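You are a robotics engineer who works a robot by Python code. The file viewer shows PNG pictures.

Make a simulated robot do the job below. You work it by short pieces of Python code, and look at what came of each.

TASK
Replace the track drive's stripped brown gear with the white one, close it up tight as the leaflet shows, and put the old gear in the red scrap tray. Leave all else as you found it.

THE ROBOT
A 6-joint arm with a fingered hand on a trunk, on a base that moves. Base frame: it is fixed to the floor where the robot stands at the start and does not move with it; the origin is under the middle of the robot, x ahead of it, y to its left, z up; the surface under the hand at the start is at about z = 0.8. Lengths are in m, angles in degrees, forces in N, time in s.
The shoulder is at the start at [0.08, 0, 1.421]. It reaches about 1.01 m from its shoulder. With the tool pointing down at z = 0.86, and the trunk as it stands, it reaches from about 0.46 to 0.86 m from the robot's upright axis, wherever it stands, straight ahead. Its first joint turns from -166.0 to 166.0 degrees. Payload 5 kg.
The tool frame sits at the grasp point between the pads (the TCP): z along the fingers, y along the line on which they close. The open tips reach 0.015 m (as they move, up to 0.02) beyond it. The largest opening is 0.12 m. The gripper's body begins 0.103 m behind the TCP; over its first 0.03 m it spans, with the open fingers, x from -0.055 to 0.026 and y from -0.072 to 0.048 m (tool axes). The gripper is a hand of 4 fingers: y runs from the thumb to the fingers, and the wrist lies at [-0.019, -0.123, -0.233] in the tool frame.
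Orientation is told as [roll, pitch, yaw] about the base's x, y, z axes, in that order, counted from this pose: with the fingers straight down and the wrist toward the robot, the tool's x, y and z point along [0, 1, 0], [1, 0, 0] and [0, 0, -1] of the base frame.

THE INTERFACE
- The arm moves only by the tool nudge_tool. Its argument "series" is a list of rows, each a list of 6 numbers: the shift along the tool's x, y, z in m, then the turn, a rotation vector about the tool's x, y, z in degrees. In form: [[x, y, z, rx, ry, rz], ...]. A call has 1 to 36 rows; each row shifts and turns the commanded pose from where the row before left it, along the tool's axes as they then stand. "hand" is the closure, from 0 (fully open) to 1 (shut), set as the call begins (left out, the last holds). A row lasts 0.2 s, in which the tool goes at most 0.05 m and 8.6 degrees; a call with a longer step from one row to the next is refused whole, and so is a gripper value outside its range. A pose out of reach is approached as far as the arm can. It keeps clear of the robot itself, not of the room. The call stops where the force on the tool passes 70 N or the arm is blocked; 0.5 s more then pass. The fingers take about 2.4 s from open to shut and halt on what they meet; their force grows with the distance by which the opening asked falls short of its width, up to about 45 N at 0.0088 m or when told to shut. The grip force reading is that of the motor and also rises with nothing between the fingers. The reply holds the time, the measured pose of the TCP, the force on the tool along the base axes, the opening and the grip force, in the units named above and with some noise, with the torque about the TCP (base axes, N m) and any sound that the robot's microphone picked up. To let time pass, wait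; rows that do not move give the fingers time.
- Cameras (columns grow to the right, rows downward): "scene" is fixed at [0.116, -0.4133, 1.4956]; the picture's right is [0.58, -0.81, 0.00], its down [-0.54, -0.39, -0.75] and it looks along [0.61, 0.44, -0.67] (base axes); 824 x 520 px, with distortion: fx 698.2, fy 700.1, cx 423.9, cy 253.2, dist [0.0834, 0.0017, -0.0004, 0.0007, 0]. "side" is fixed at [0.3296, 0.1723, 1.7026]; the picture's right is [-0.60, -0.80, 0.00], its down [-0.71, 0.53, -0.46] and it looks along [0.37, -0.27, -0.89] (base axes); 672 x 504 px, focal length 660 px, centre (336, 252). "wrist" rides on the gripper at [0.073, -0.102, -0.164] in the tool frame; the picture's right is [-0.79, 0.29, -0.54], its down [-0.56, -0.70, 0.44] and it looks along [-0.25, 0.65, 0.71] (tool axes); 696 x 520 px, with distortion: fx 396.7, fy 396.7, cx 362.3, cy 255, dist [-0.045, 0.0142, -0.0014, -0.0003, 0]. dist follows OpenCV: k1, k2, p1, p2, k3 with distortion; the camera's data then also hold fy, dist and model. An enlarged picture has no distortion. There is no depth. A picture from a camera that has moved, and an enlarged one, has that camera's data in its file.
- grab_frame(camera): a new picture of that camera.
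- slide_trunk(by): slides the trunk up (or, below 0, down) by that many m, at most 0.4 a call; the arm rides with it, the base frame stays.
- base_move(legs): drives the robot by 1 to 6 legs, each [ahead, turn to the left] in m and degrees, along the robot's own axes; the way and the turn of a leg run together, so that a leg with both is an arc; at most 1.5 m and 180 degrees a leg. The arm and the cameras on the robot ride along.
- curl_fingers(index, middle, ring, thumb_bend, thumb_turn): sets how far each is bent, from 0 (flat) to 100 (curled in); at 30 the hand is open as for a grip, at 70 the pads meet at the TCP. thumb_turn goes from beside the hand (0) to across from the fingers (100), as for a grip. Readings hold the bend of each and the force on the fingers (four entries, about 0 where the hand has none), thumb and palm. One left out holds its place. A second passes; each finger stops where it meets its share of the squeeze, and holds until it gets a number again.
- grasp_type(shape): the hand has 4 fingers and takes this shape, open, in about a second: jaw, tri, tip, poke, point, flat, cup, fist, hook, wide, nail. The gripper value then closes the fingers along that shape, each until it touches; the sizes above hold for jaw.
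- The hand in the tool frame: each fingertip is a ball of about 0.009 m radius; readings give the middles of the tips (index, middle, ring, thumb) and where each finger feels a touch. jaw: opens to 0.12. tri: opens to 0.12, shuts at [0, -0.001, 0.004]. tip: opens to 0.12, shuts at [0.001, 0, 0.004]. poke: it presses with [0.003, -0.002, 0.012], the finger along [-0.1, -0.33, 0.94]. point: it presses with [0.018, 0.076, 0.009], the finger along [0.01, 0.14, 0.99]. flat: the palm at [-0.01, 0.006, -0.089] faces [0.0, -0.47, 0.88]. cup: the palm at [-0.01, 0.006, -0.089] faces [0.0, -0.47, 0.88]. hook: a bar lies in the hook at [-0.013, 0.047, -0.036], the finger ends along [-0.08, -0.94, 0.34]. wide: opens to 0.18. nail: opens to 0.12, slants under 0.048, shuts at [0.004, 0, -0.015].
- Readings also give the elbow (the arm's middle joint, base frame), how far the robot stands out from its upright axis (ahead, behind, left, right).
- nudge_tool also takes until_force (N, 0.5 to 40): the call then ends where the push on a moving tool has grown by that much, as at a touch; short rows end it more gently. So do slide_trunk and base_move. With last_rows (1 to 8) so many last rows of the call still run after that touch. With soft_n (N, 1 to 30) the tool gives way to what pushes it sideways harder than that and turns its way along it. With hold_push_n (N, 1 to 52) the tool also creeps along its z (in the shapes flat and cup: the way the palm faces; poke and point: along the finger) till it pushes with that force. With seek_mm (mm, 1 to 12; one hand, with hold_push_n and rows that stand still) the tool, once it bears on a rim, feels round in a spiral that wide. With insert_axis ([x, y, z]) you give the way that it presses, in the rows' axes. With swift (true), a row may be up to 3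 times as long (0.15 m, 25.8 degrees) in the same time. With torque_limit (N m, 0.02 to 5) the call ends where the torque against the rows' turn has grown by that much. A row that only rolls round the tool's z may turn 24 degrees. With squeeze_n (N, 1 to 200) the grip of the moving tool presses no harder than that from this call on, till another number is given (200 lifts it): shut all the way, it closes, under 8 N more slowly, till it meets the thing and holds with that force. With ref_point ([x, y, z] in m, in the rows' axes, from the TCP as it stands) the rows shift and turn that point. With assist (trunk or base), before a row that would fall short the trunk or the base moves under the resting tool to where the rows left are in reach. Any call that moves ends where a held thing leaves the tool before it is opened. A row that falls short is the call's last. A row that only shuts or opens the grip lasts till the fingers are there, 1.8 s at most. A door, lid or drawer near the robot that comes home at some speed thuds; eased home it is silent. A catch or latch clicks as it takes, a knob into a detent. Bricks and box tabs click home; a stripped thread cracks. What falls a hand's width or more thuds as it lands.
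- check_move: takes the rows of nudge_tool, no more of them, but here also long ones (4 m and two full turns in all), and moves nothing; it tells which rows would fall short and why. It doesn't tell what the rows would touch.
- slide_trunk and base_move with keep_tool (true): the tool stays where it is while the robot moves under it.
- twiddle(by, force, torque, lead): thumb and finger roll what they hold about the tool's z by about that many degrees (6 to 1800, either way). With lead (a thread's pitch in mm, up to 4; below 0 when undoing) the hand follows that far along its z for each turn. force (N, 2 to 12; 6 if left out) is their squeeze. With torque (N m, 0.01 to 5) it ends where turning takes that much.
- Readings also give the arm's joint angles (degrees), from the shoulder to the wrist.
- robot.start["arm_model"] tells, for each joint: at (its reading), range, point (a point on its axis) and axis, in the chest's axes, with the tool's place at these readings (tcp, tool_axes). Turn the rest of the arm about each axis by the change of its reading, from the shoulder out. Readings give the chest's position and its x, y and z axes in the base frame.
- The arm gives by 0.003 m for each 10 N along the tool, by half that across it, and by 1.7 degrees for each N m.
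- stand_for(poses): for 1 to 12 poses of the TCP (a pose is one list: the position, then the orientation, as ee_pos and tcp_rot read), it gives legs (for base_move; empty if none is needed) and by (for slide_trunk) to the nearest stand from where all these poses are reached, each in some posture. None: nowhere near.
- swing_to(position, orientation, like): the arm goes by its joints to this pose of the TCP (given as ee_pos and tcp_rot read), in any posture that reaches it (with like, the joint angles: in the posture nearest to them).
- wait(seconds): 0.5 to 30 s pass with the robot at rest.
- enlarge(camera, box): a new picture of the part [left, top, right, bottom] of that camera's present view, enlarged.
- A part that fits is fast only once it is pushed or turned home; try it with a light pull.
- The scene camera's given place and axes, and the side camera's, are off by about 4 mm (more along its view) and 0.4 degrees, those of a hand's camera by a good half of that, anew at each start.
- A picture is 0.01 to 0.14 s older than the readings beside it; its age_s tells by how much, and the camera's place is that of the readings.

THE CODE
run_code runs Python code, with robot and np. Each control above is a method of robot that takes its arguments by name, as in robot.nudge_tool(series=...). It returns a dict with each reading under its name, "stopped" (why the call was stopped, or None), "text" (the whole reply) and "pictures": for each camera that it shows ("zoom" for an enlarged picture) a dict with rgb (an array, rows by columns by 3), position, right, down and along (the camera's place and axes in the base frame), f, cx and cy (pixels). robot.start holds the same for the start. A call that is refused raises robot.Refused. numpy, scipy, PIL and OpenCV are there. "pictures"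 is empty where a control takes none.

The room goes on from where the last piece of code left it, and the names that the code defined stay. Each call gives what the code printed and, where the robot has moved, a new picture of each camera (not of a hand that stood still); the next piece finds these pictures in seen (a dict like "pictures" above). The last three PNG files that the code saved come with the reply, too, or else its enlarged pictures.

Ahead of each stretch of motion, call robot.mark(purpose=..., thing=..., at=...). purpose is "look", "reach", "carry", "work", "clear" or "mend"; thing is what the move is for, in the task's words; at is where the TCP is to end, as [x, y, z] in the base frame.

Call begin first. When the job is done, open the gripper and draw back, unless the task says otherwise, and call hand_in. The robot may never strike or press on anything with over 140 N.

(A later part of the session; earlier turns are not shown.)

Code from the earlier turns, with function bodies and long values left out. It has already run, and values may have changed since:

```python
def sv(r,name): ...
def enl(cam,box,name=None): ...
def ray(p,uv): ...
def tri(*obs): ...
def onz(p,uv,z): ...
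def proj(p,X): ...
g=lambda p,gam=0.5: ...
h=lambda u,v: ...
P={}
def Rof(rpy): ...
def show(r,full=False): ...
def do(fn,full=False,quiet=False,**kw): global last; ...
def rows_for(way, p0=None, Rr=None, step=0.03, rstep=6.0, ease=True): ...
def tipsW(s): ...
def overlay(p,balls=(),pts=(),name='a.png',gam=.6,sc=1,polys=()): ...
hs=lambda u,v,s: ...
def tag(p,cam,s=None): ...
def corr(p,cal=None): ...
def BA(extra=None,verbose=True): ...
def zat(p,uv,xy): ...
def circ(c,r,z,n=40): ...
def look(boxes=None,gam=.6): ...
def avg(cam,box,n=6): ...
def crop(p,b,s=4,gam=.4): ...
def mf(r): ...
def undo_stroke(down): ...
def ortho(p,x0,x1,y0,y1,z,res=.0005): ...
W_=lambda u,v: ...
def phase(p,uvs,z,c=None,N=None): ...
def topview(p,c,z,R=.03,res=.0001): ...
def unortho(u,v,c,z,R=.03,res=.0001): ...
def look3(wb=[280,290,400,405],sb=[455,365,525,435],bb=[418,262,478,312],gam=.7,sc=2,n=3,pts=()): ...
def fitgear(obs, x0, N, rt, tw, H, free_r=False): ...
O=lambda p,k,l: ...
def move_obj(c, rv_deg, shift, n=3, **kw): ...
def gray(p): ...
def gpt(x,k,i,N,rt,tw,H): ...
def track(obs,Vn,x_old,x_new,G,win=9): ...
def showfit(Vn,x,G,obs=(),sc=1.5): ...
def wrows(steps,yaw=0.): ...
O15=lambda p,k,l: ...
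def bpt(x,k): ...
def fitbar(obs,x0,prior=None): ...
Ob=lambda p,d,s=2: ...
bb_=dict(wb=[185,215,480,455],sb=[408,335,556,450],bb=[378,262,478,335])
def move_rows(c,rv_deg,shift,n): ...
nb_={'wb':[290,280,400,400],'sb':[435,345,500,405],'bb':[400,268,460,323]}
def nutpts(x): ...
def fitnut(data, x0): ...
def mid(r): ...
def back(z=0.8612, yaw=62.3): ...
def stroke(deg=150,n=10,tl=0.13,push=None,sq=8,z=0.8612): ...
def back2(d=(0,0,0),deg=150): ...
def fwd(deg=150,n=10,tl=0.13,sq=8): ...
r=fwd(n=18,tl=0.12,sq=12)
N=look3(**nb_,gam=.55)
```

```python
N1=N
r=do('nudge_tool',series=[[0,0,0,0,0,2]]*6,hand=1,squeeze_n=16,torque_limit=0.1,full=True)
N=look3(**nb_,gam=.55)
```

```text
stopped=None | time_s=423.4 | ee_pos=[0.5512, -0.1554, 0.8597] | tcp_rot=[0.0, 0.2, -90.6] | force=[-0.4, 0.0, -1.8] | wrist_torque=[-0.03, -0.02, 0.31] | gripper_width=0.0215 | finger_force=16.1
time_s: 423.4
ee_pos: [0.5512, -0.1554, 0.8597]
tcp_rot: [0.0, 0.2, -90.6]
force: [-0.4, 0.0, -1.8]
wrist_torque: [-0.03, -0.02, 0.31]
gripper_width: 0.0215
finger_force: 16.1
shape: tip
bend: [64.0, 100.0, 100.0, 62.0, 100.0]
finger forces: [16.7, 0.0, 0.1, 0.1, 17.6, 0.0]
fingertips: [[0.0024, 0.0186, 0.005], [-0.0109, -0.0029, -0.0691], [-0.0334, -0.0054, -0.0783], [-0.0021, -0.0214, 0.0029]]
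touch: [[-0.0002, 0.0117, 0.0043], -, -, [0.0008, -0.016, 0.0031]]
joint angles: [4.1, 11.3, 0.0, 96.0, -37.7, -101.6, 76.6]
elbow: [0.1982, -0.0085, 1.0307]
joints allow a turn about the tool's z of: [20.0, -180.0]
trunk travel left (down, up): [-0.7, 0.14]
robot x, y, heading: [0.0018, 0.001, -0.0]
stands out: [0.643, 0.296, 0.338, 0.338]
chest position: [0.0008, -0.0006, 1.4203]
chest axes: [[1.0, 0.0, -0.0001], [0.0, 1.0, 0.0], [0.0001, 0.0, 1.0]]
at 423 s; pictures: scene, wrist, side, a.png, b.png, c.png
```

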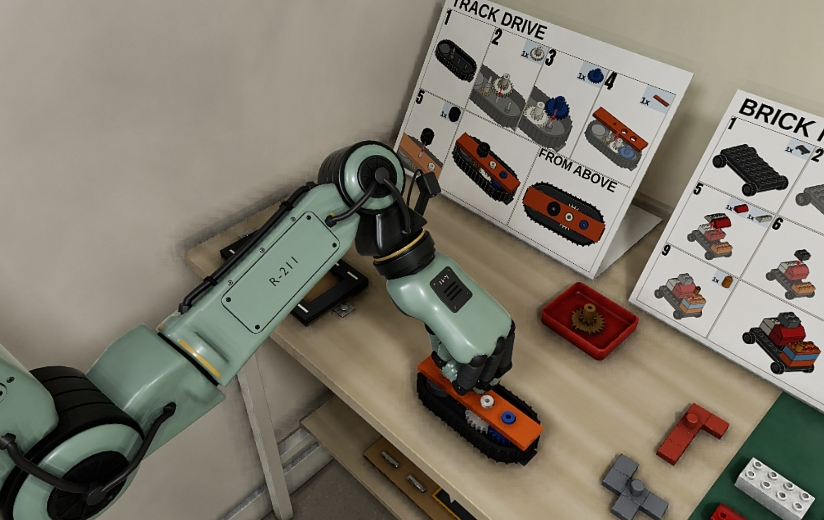

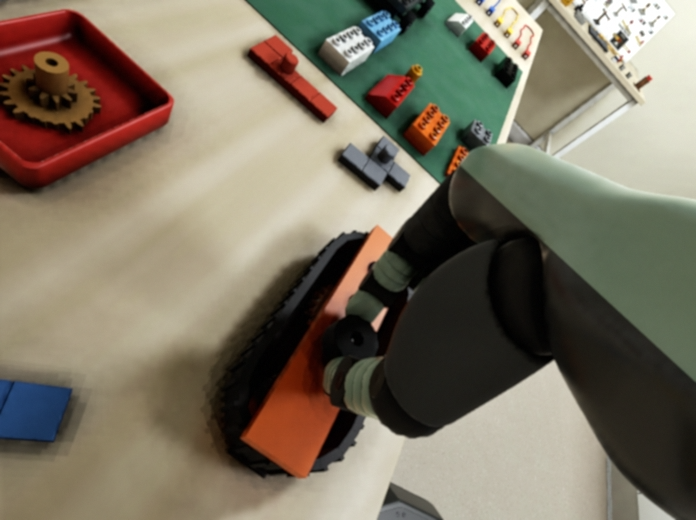

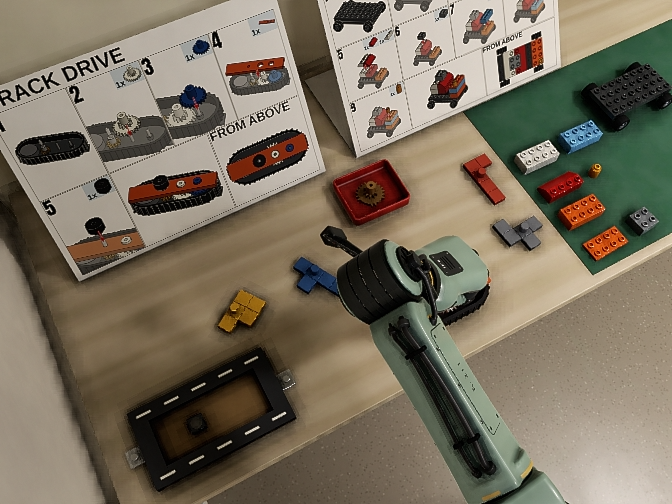

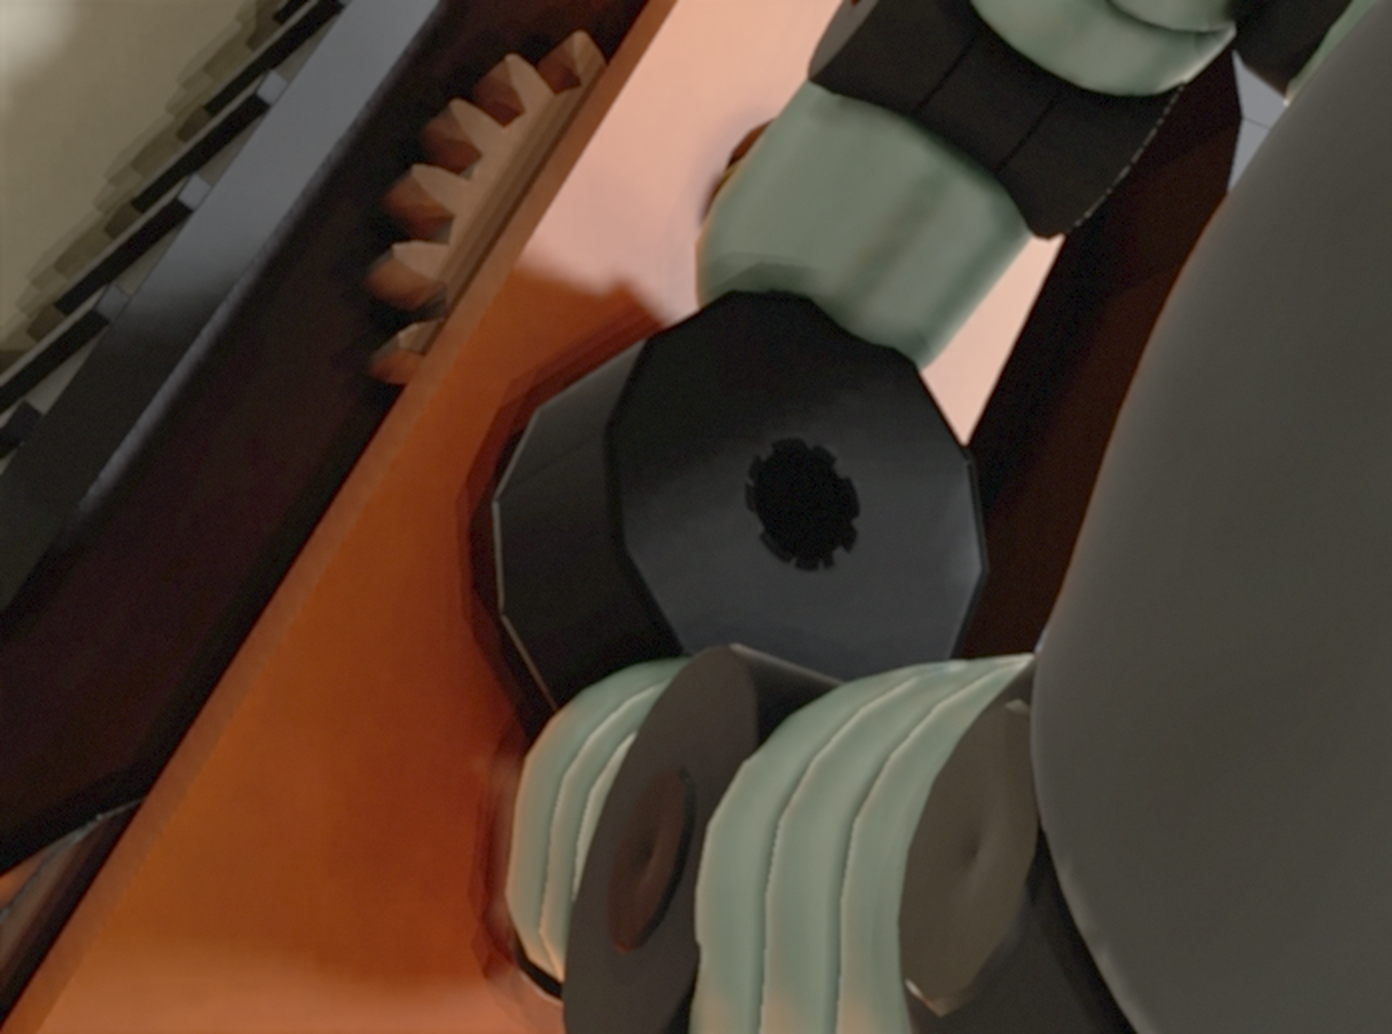

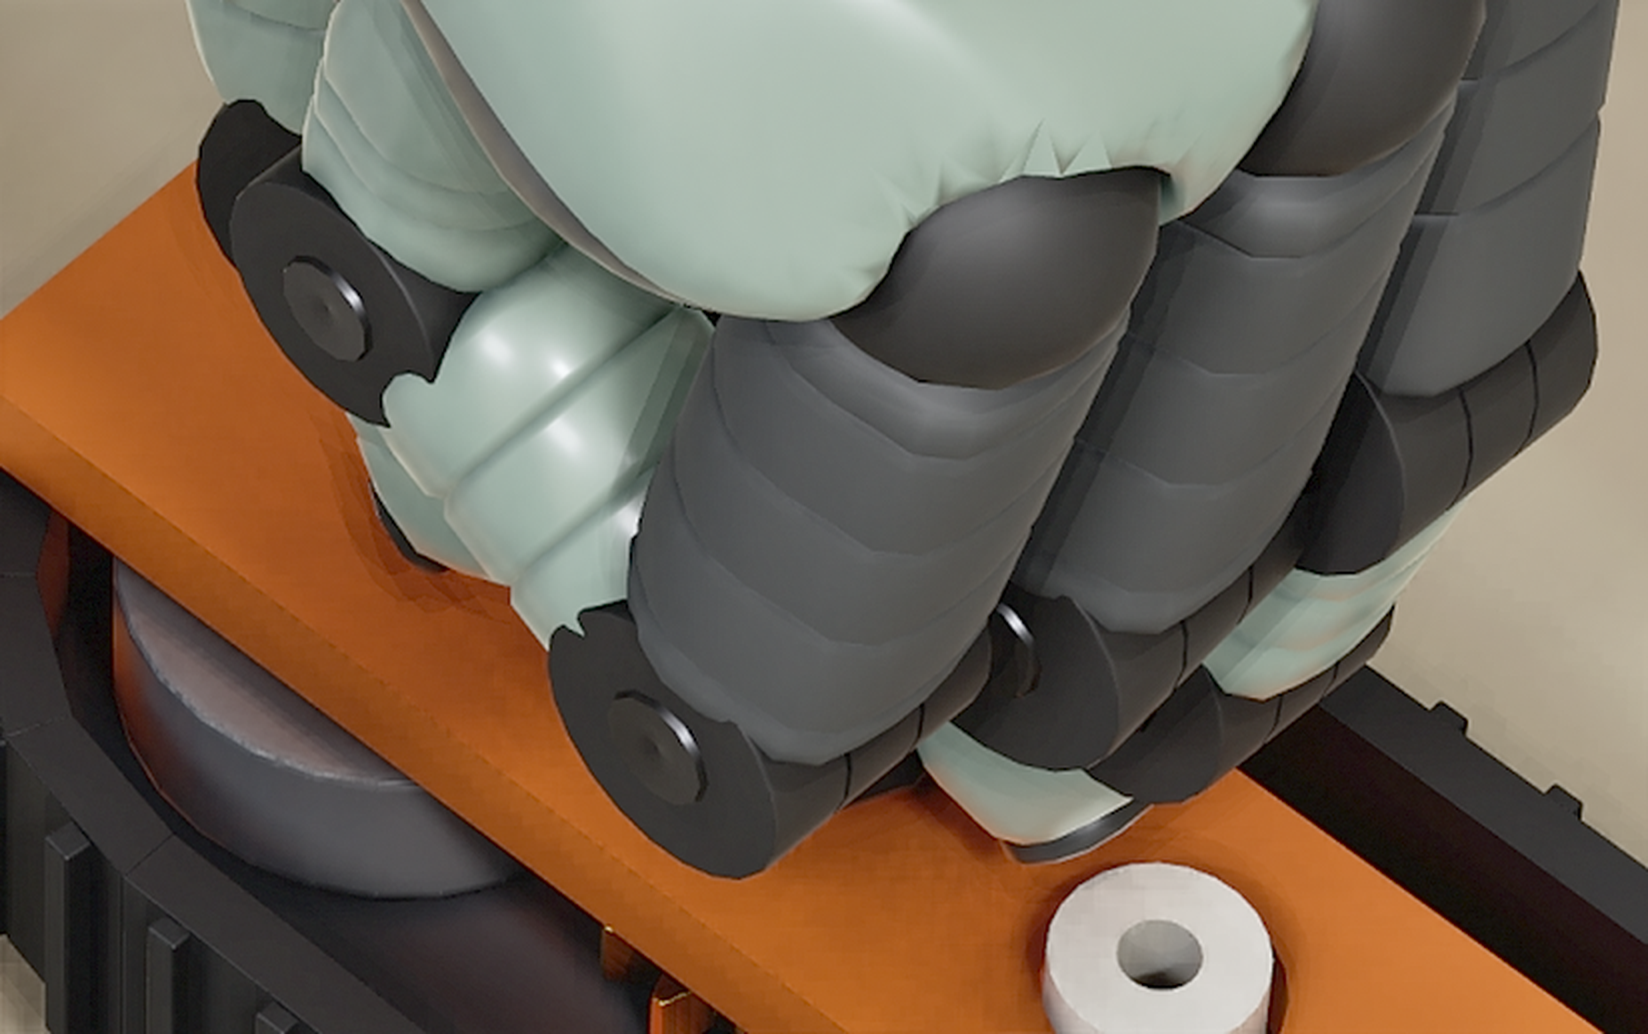

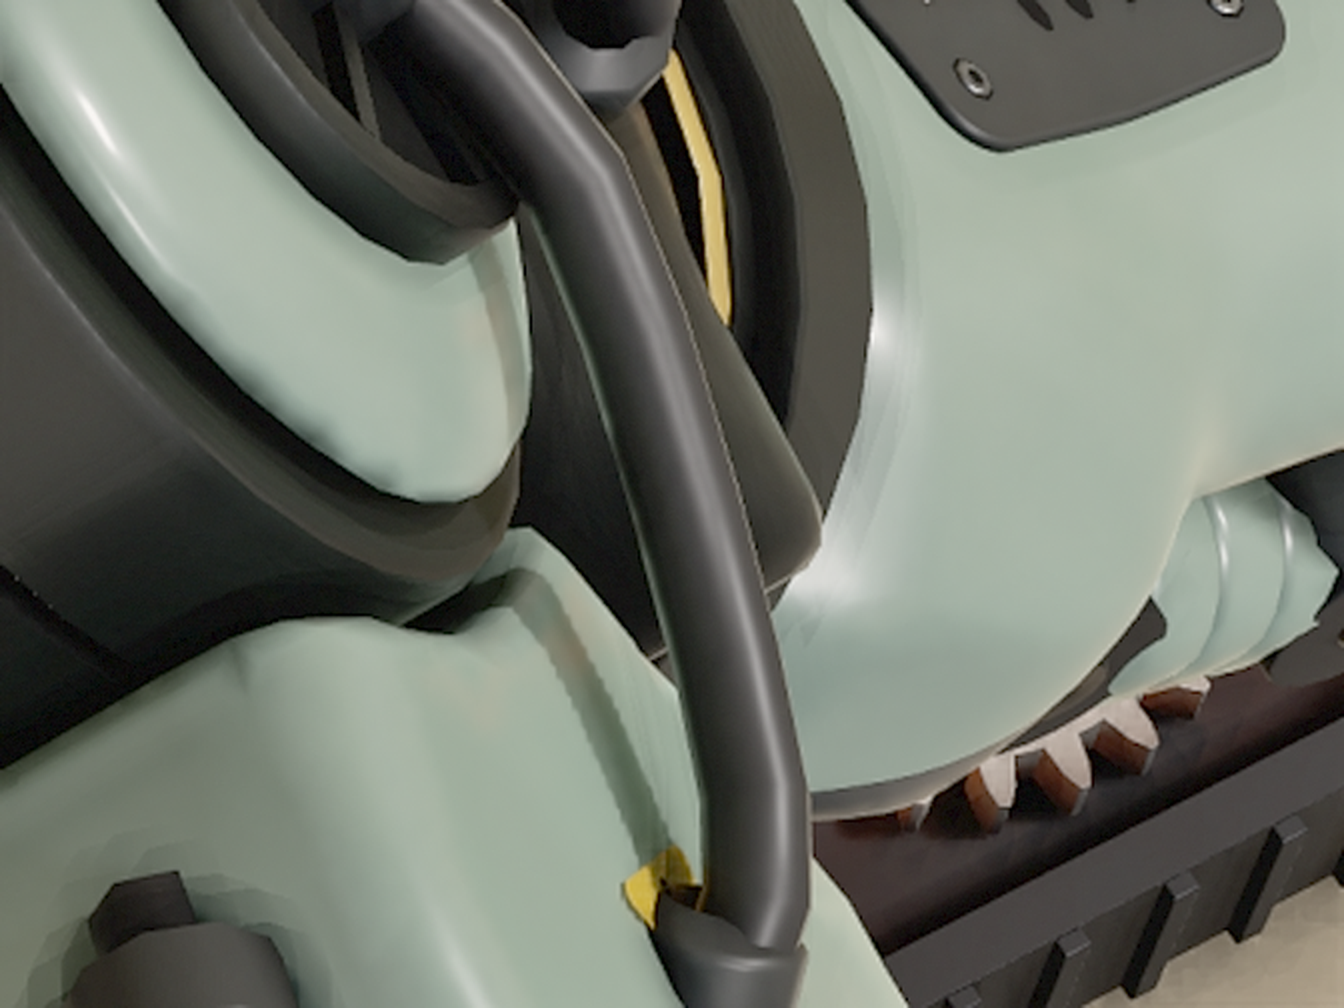

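```python
r=do('nudge_tool',series=[[0,0,-0.001,0,0,0]]*2+[[0]*6]*3);print(mf(r),r['wrist_torque'])
robot.mark(purpose='clear',thing='thumb nut',at=[0.50,-0.10,0.99])
r=do('nudge_tool',series=wrows([[0,0,0],[0,0,0.001],[0,0,0.003],[0,0,0.008],[0,0,0.014]]),hand=0.68)
rows=rows_for([([0.545,-0.15,0.925],[0,0,-85],0.02),([0.50,-0.10,0.99],[0,0,-55],0.025)])
r=do('nudge_tool',series=rows,hand=0)
F=look3(wb=[150,150,550,450],sb=bb_['sb'],bb=[375,255,505,350])
```

```text
stopped=None | time_s=424.4 | ee_pos=[0.5501, -0.1557, 0.8618] | tcp_rot=[-0.1, 0.2, -90.5] | force=[-1.3, 1.2, -7.9] | wrist_torque=[-0.06, 0.0, 0.28] | gripper_width=0.0208 | finger_force=16.5
[-0.67  0.54 -7.42] [-0.06, 0.0, 0.28]
stopped=None | time_s=427.6 | ee_pos=[0.5502, -0.1563, 0.89] | tcp_rot=[0.2, 0.0, -91.1] | force=[0.6, 0.4, -0.1] | wrist_torque=[0.0, 0.04, -0.02] | gripper_width=0.0385 | finger_force=0.1
stopped=None | time_s=429.6 | ee_pos=[0.5004, -0.0997, 0.9897] | tcp_rot=[0.0, 0.0, -55.2] | force=[0.5, -0.5, -0.1] | wrist_torque=[-0.02, -0.01, -0.01] | gripper_width=0.1127 | finger_force=0.1
at 435 s; pictures: scene, wrist, side, a.png, b.png, c.png
```

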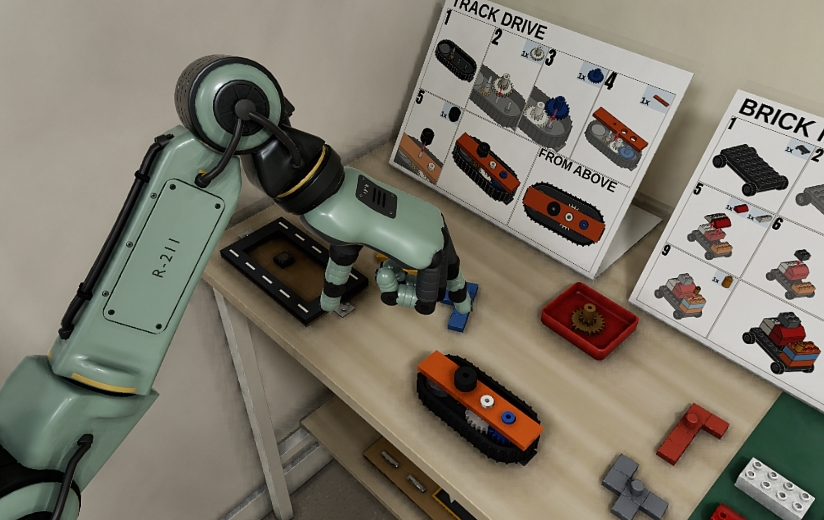

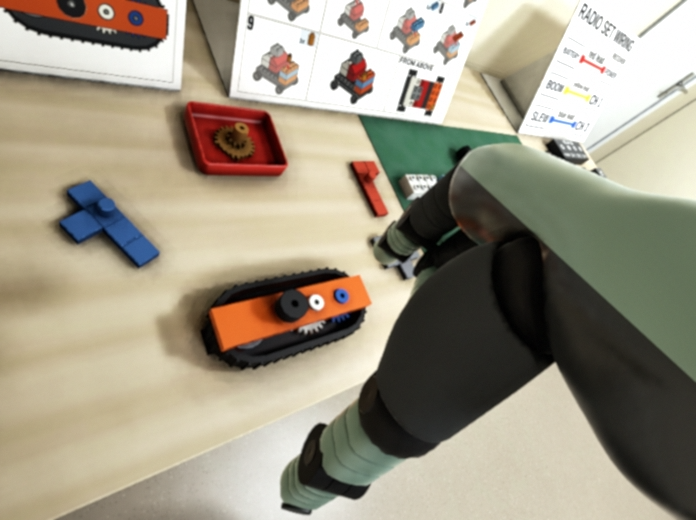

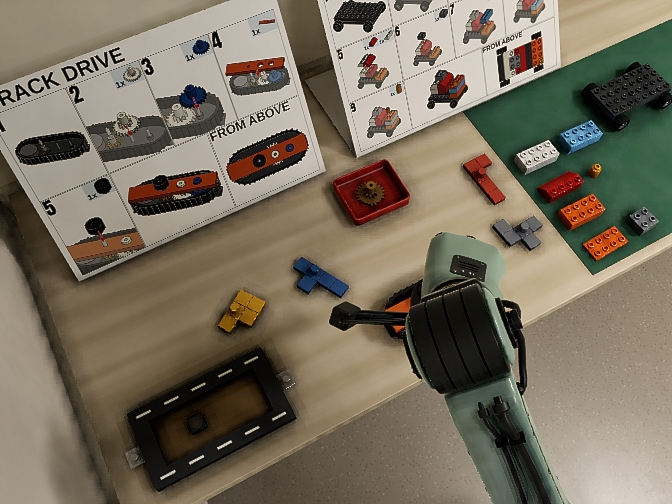

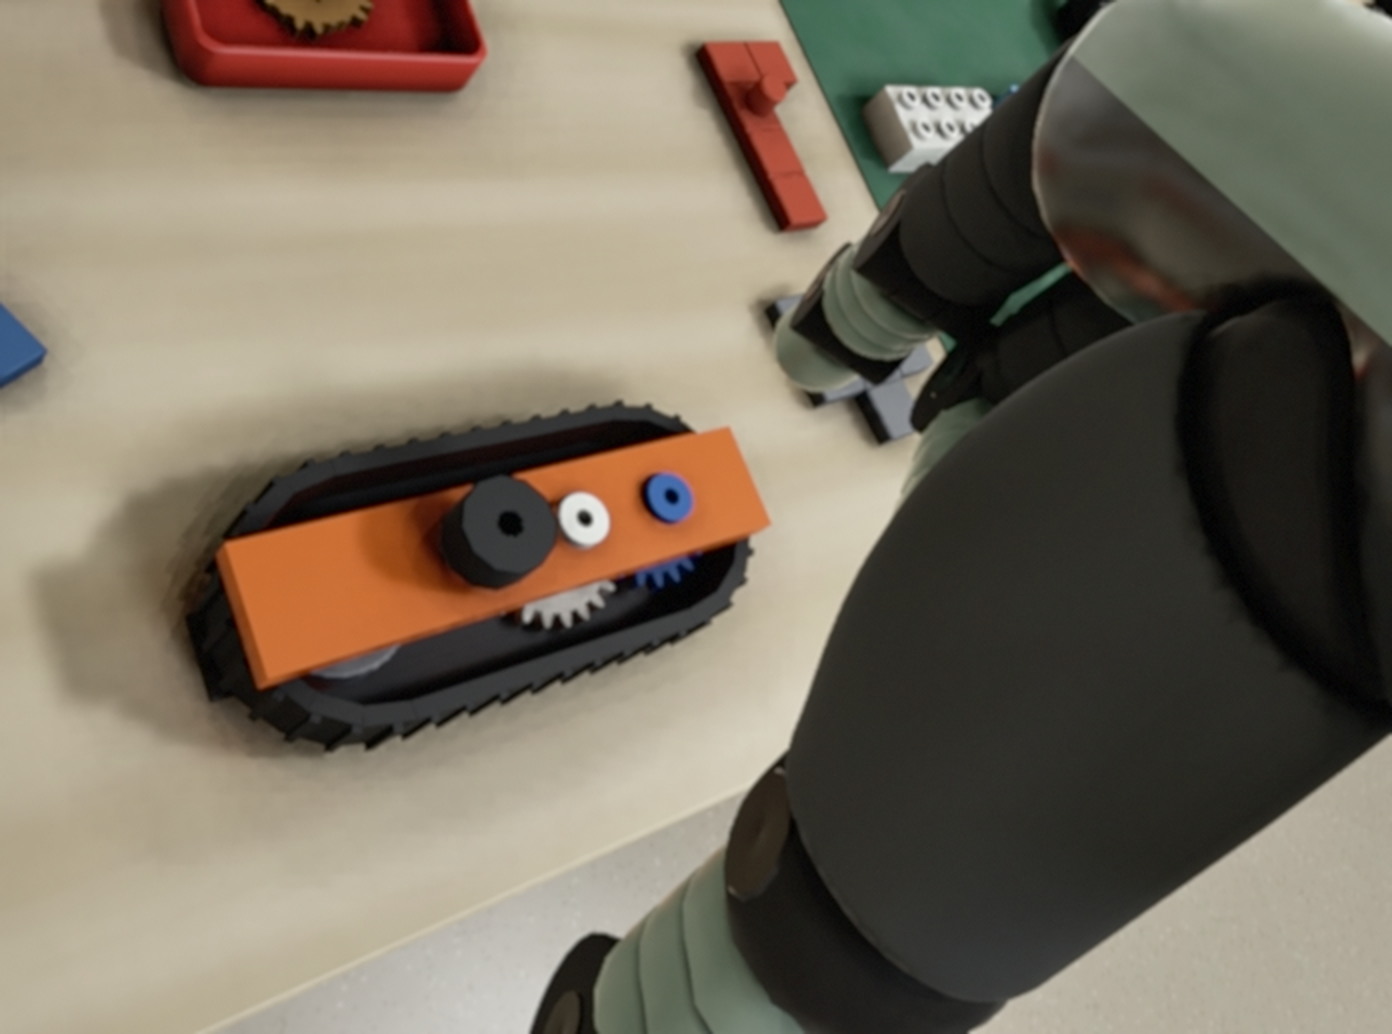

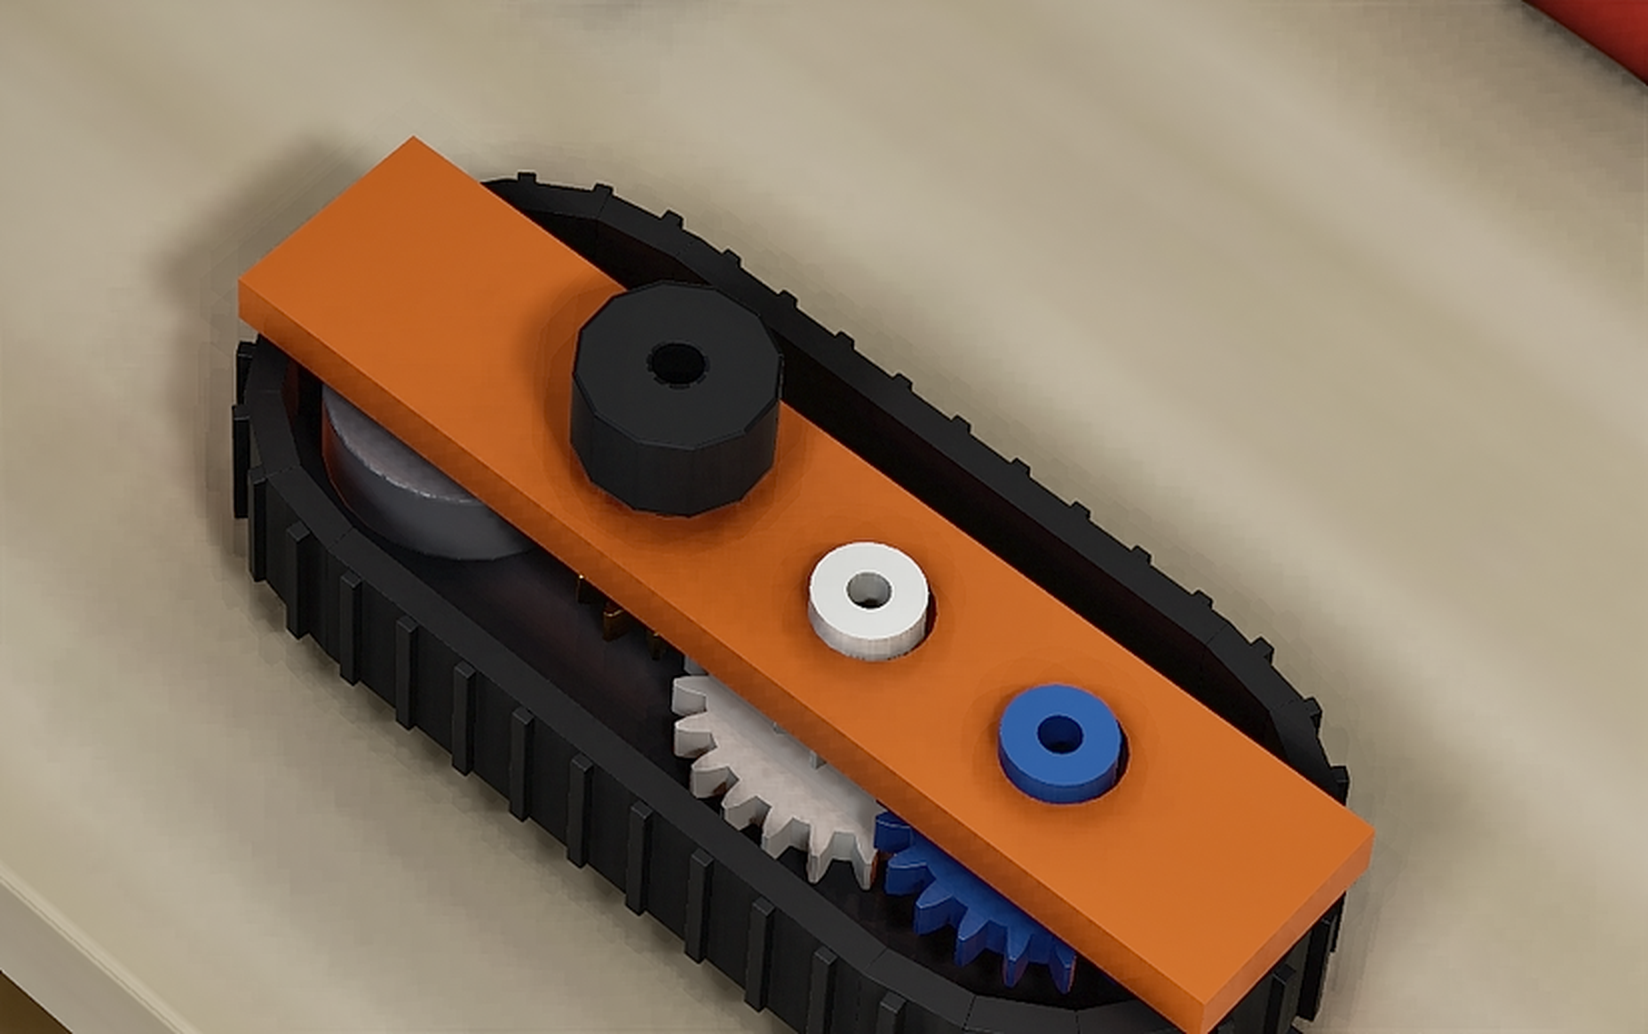

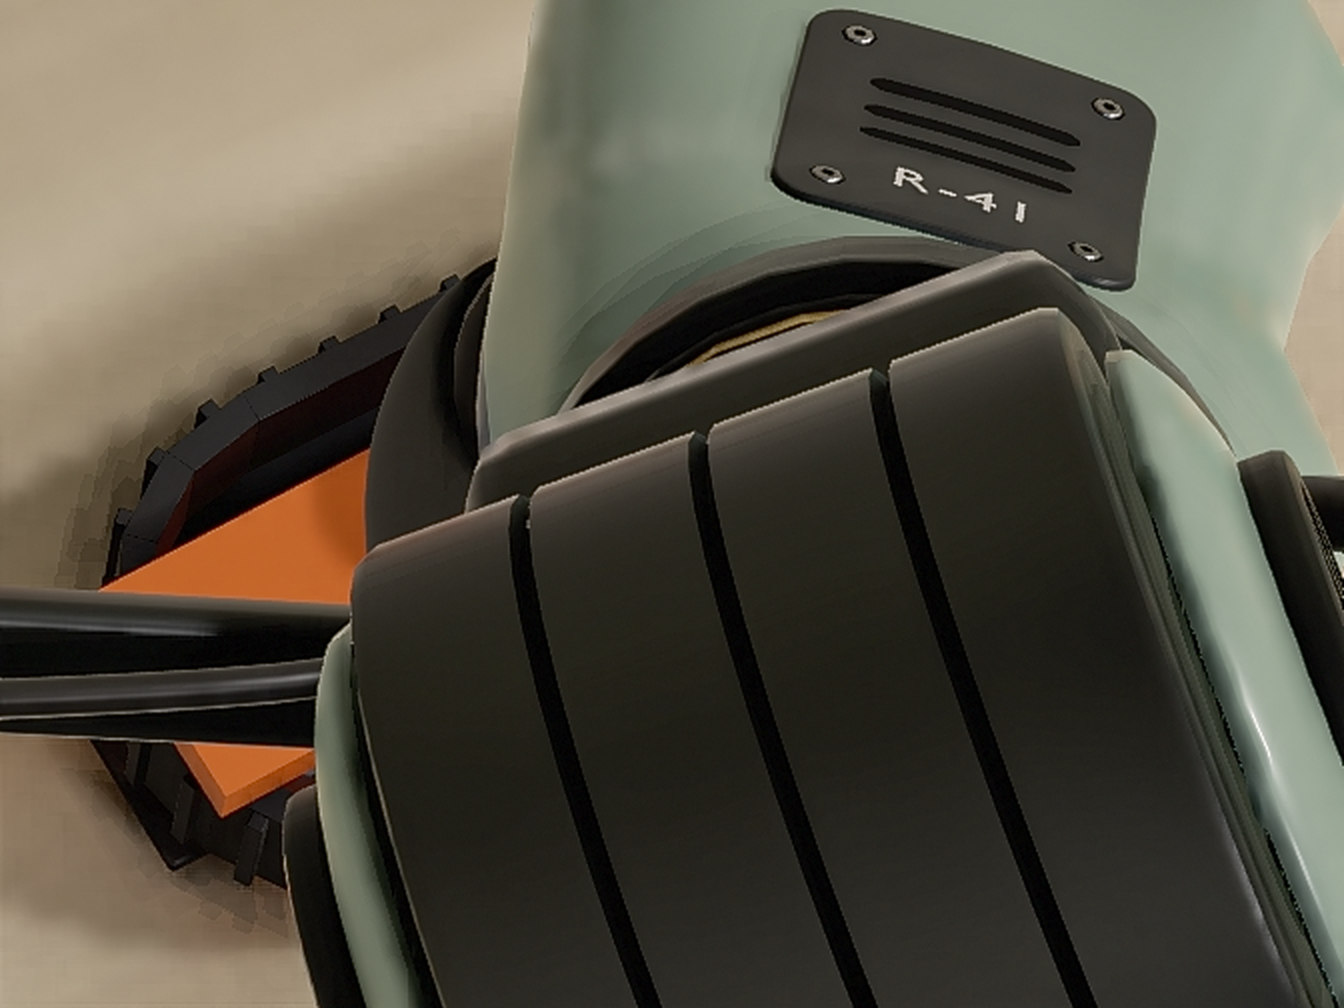

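```python
print('nut top',zat(F['scene'],hs(679,364,2),P['nut'][:2]),'orig',P['nut'])
print('white',zat(F['scene'],hs(869,590,2),P['pinW'][:2]),'blue',zat(F['scene'],hs(1060,734,2),P['pinB'][:2]))
from PIL import Image
s0=robot.start['pictures'];a=robot.grab_frame(camera='scene')['pictures']['scene']['rgb'];b=robot.grab_frame(camera='side')['pictures']['side']['rgb']
Image.fromarray(np.vstack([s0['scene']['rgb'],a])).save('a.png');Image.fromarray(np.hstack([s0['side']['rgb'],b])).save('b.png')
p=avg('scene',[385,0,700,285],2);Image.fromarray(np.clip(p['rgb'],0,255).astype(np.uint8)).resize((p['rgb'].shape[1]*2,p['rgb'].shape[0]*2),Image.LANCZOS).save('c.png')
```

```text
nut top [ 0.5505 -0.1544  0.8611] orig [ 0.5504 -0.1541  0.8615]
white [ 0.5459 -0.1866  0.8448] blue [ 0.5416 -0.2169  0.8445]
at 439 s; pictures: a.png, b.png, c.png
```

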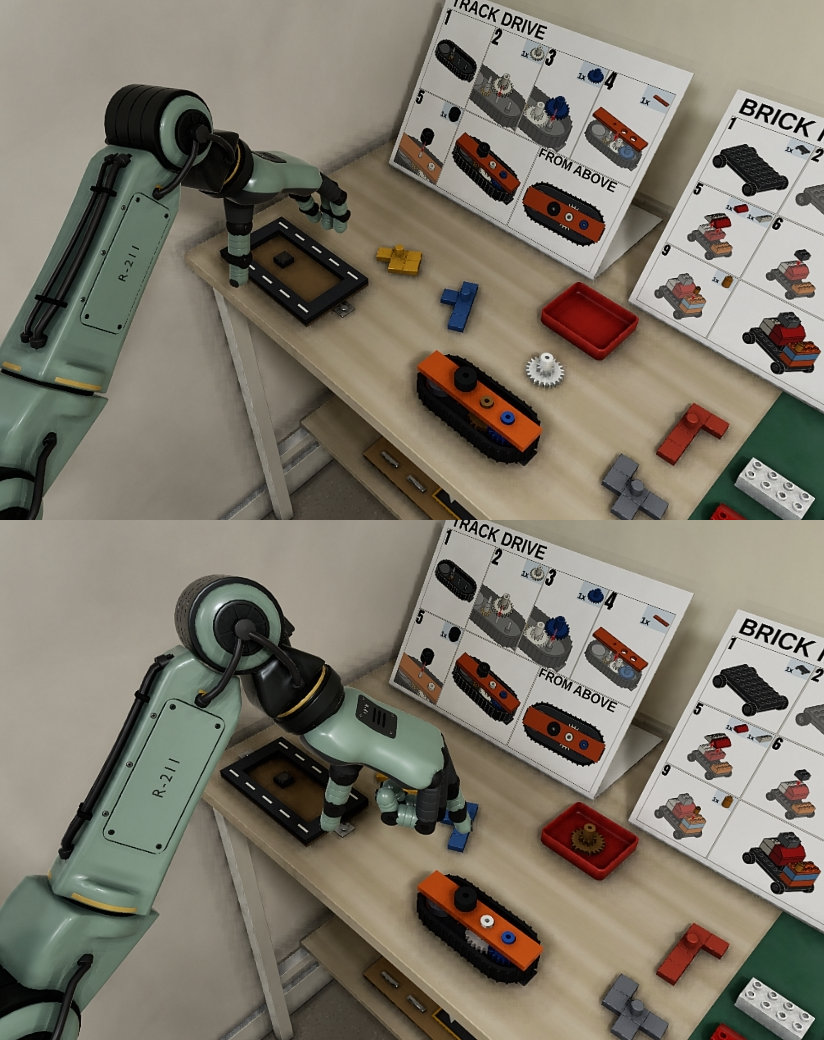

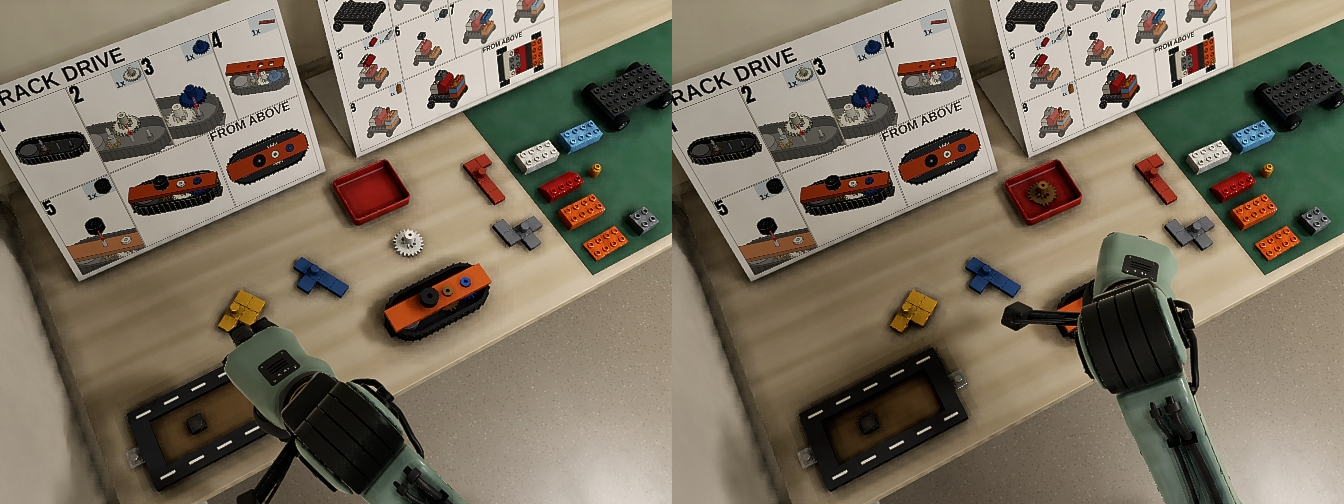

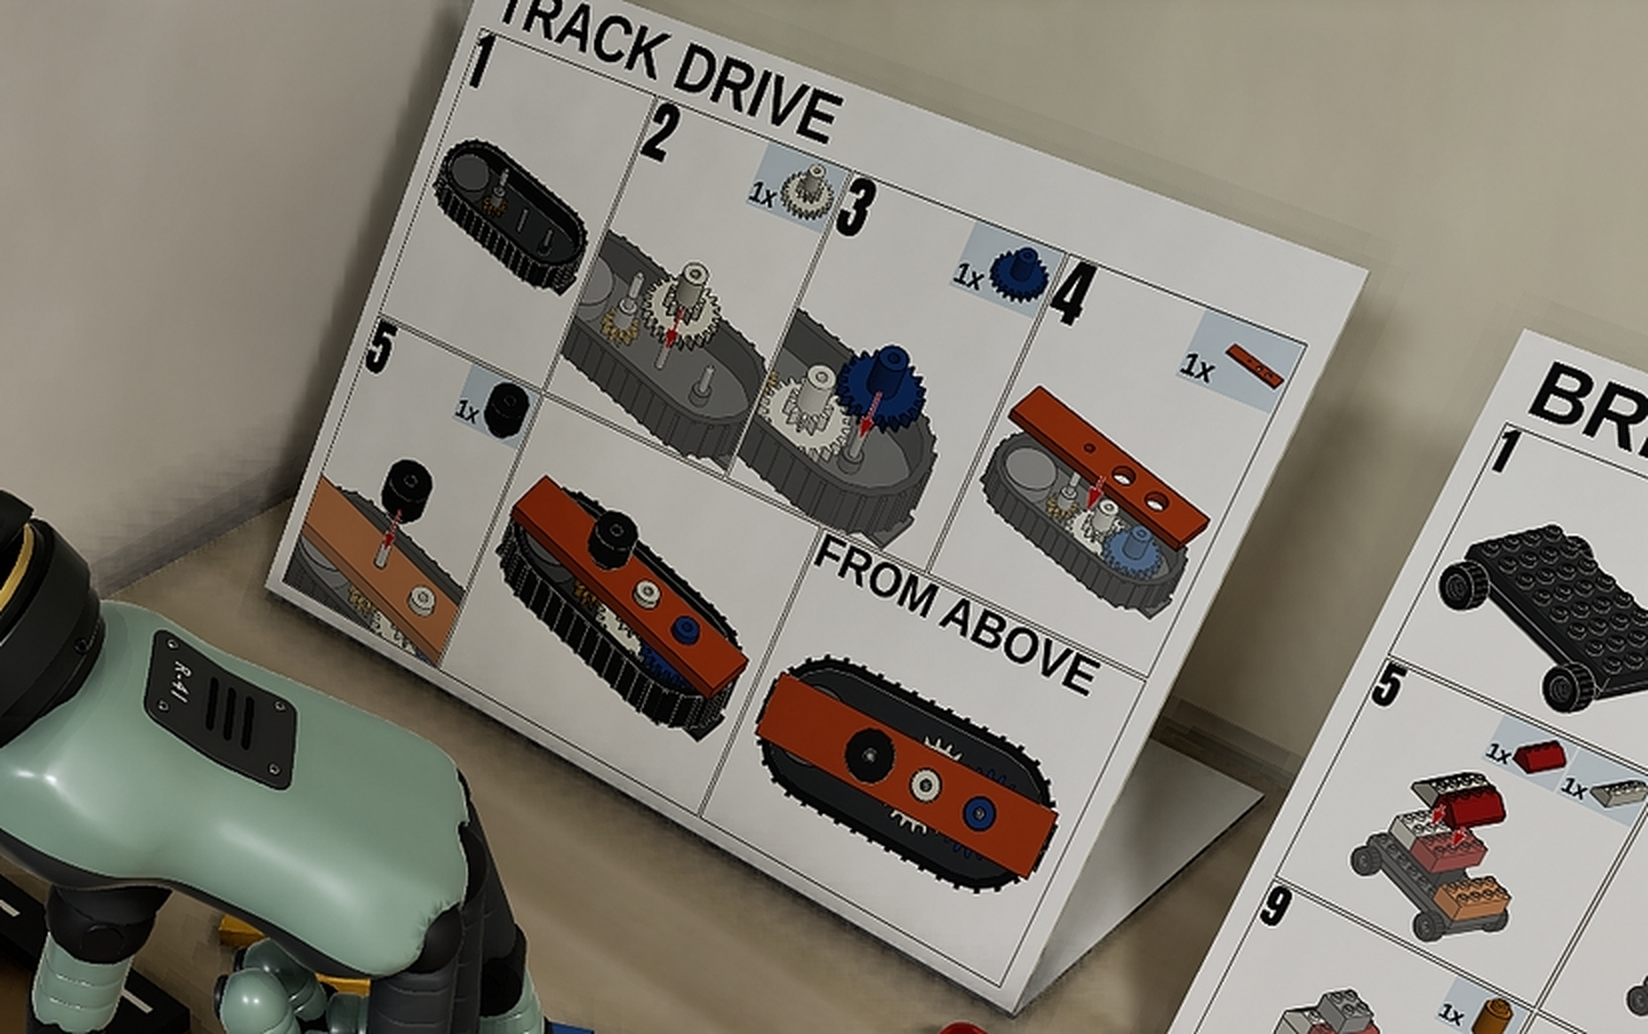

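Request:
hand_in()

```text
Handed in.
```

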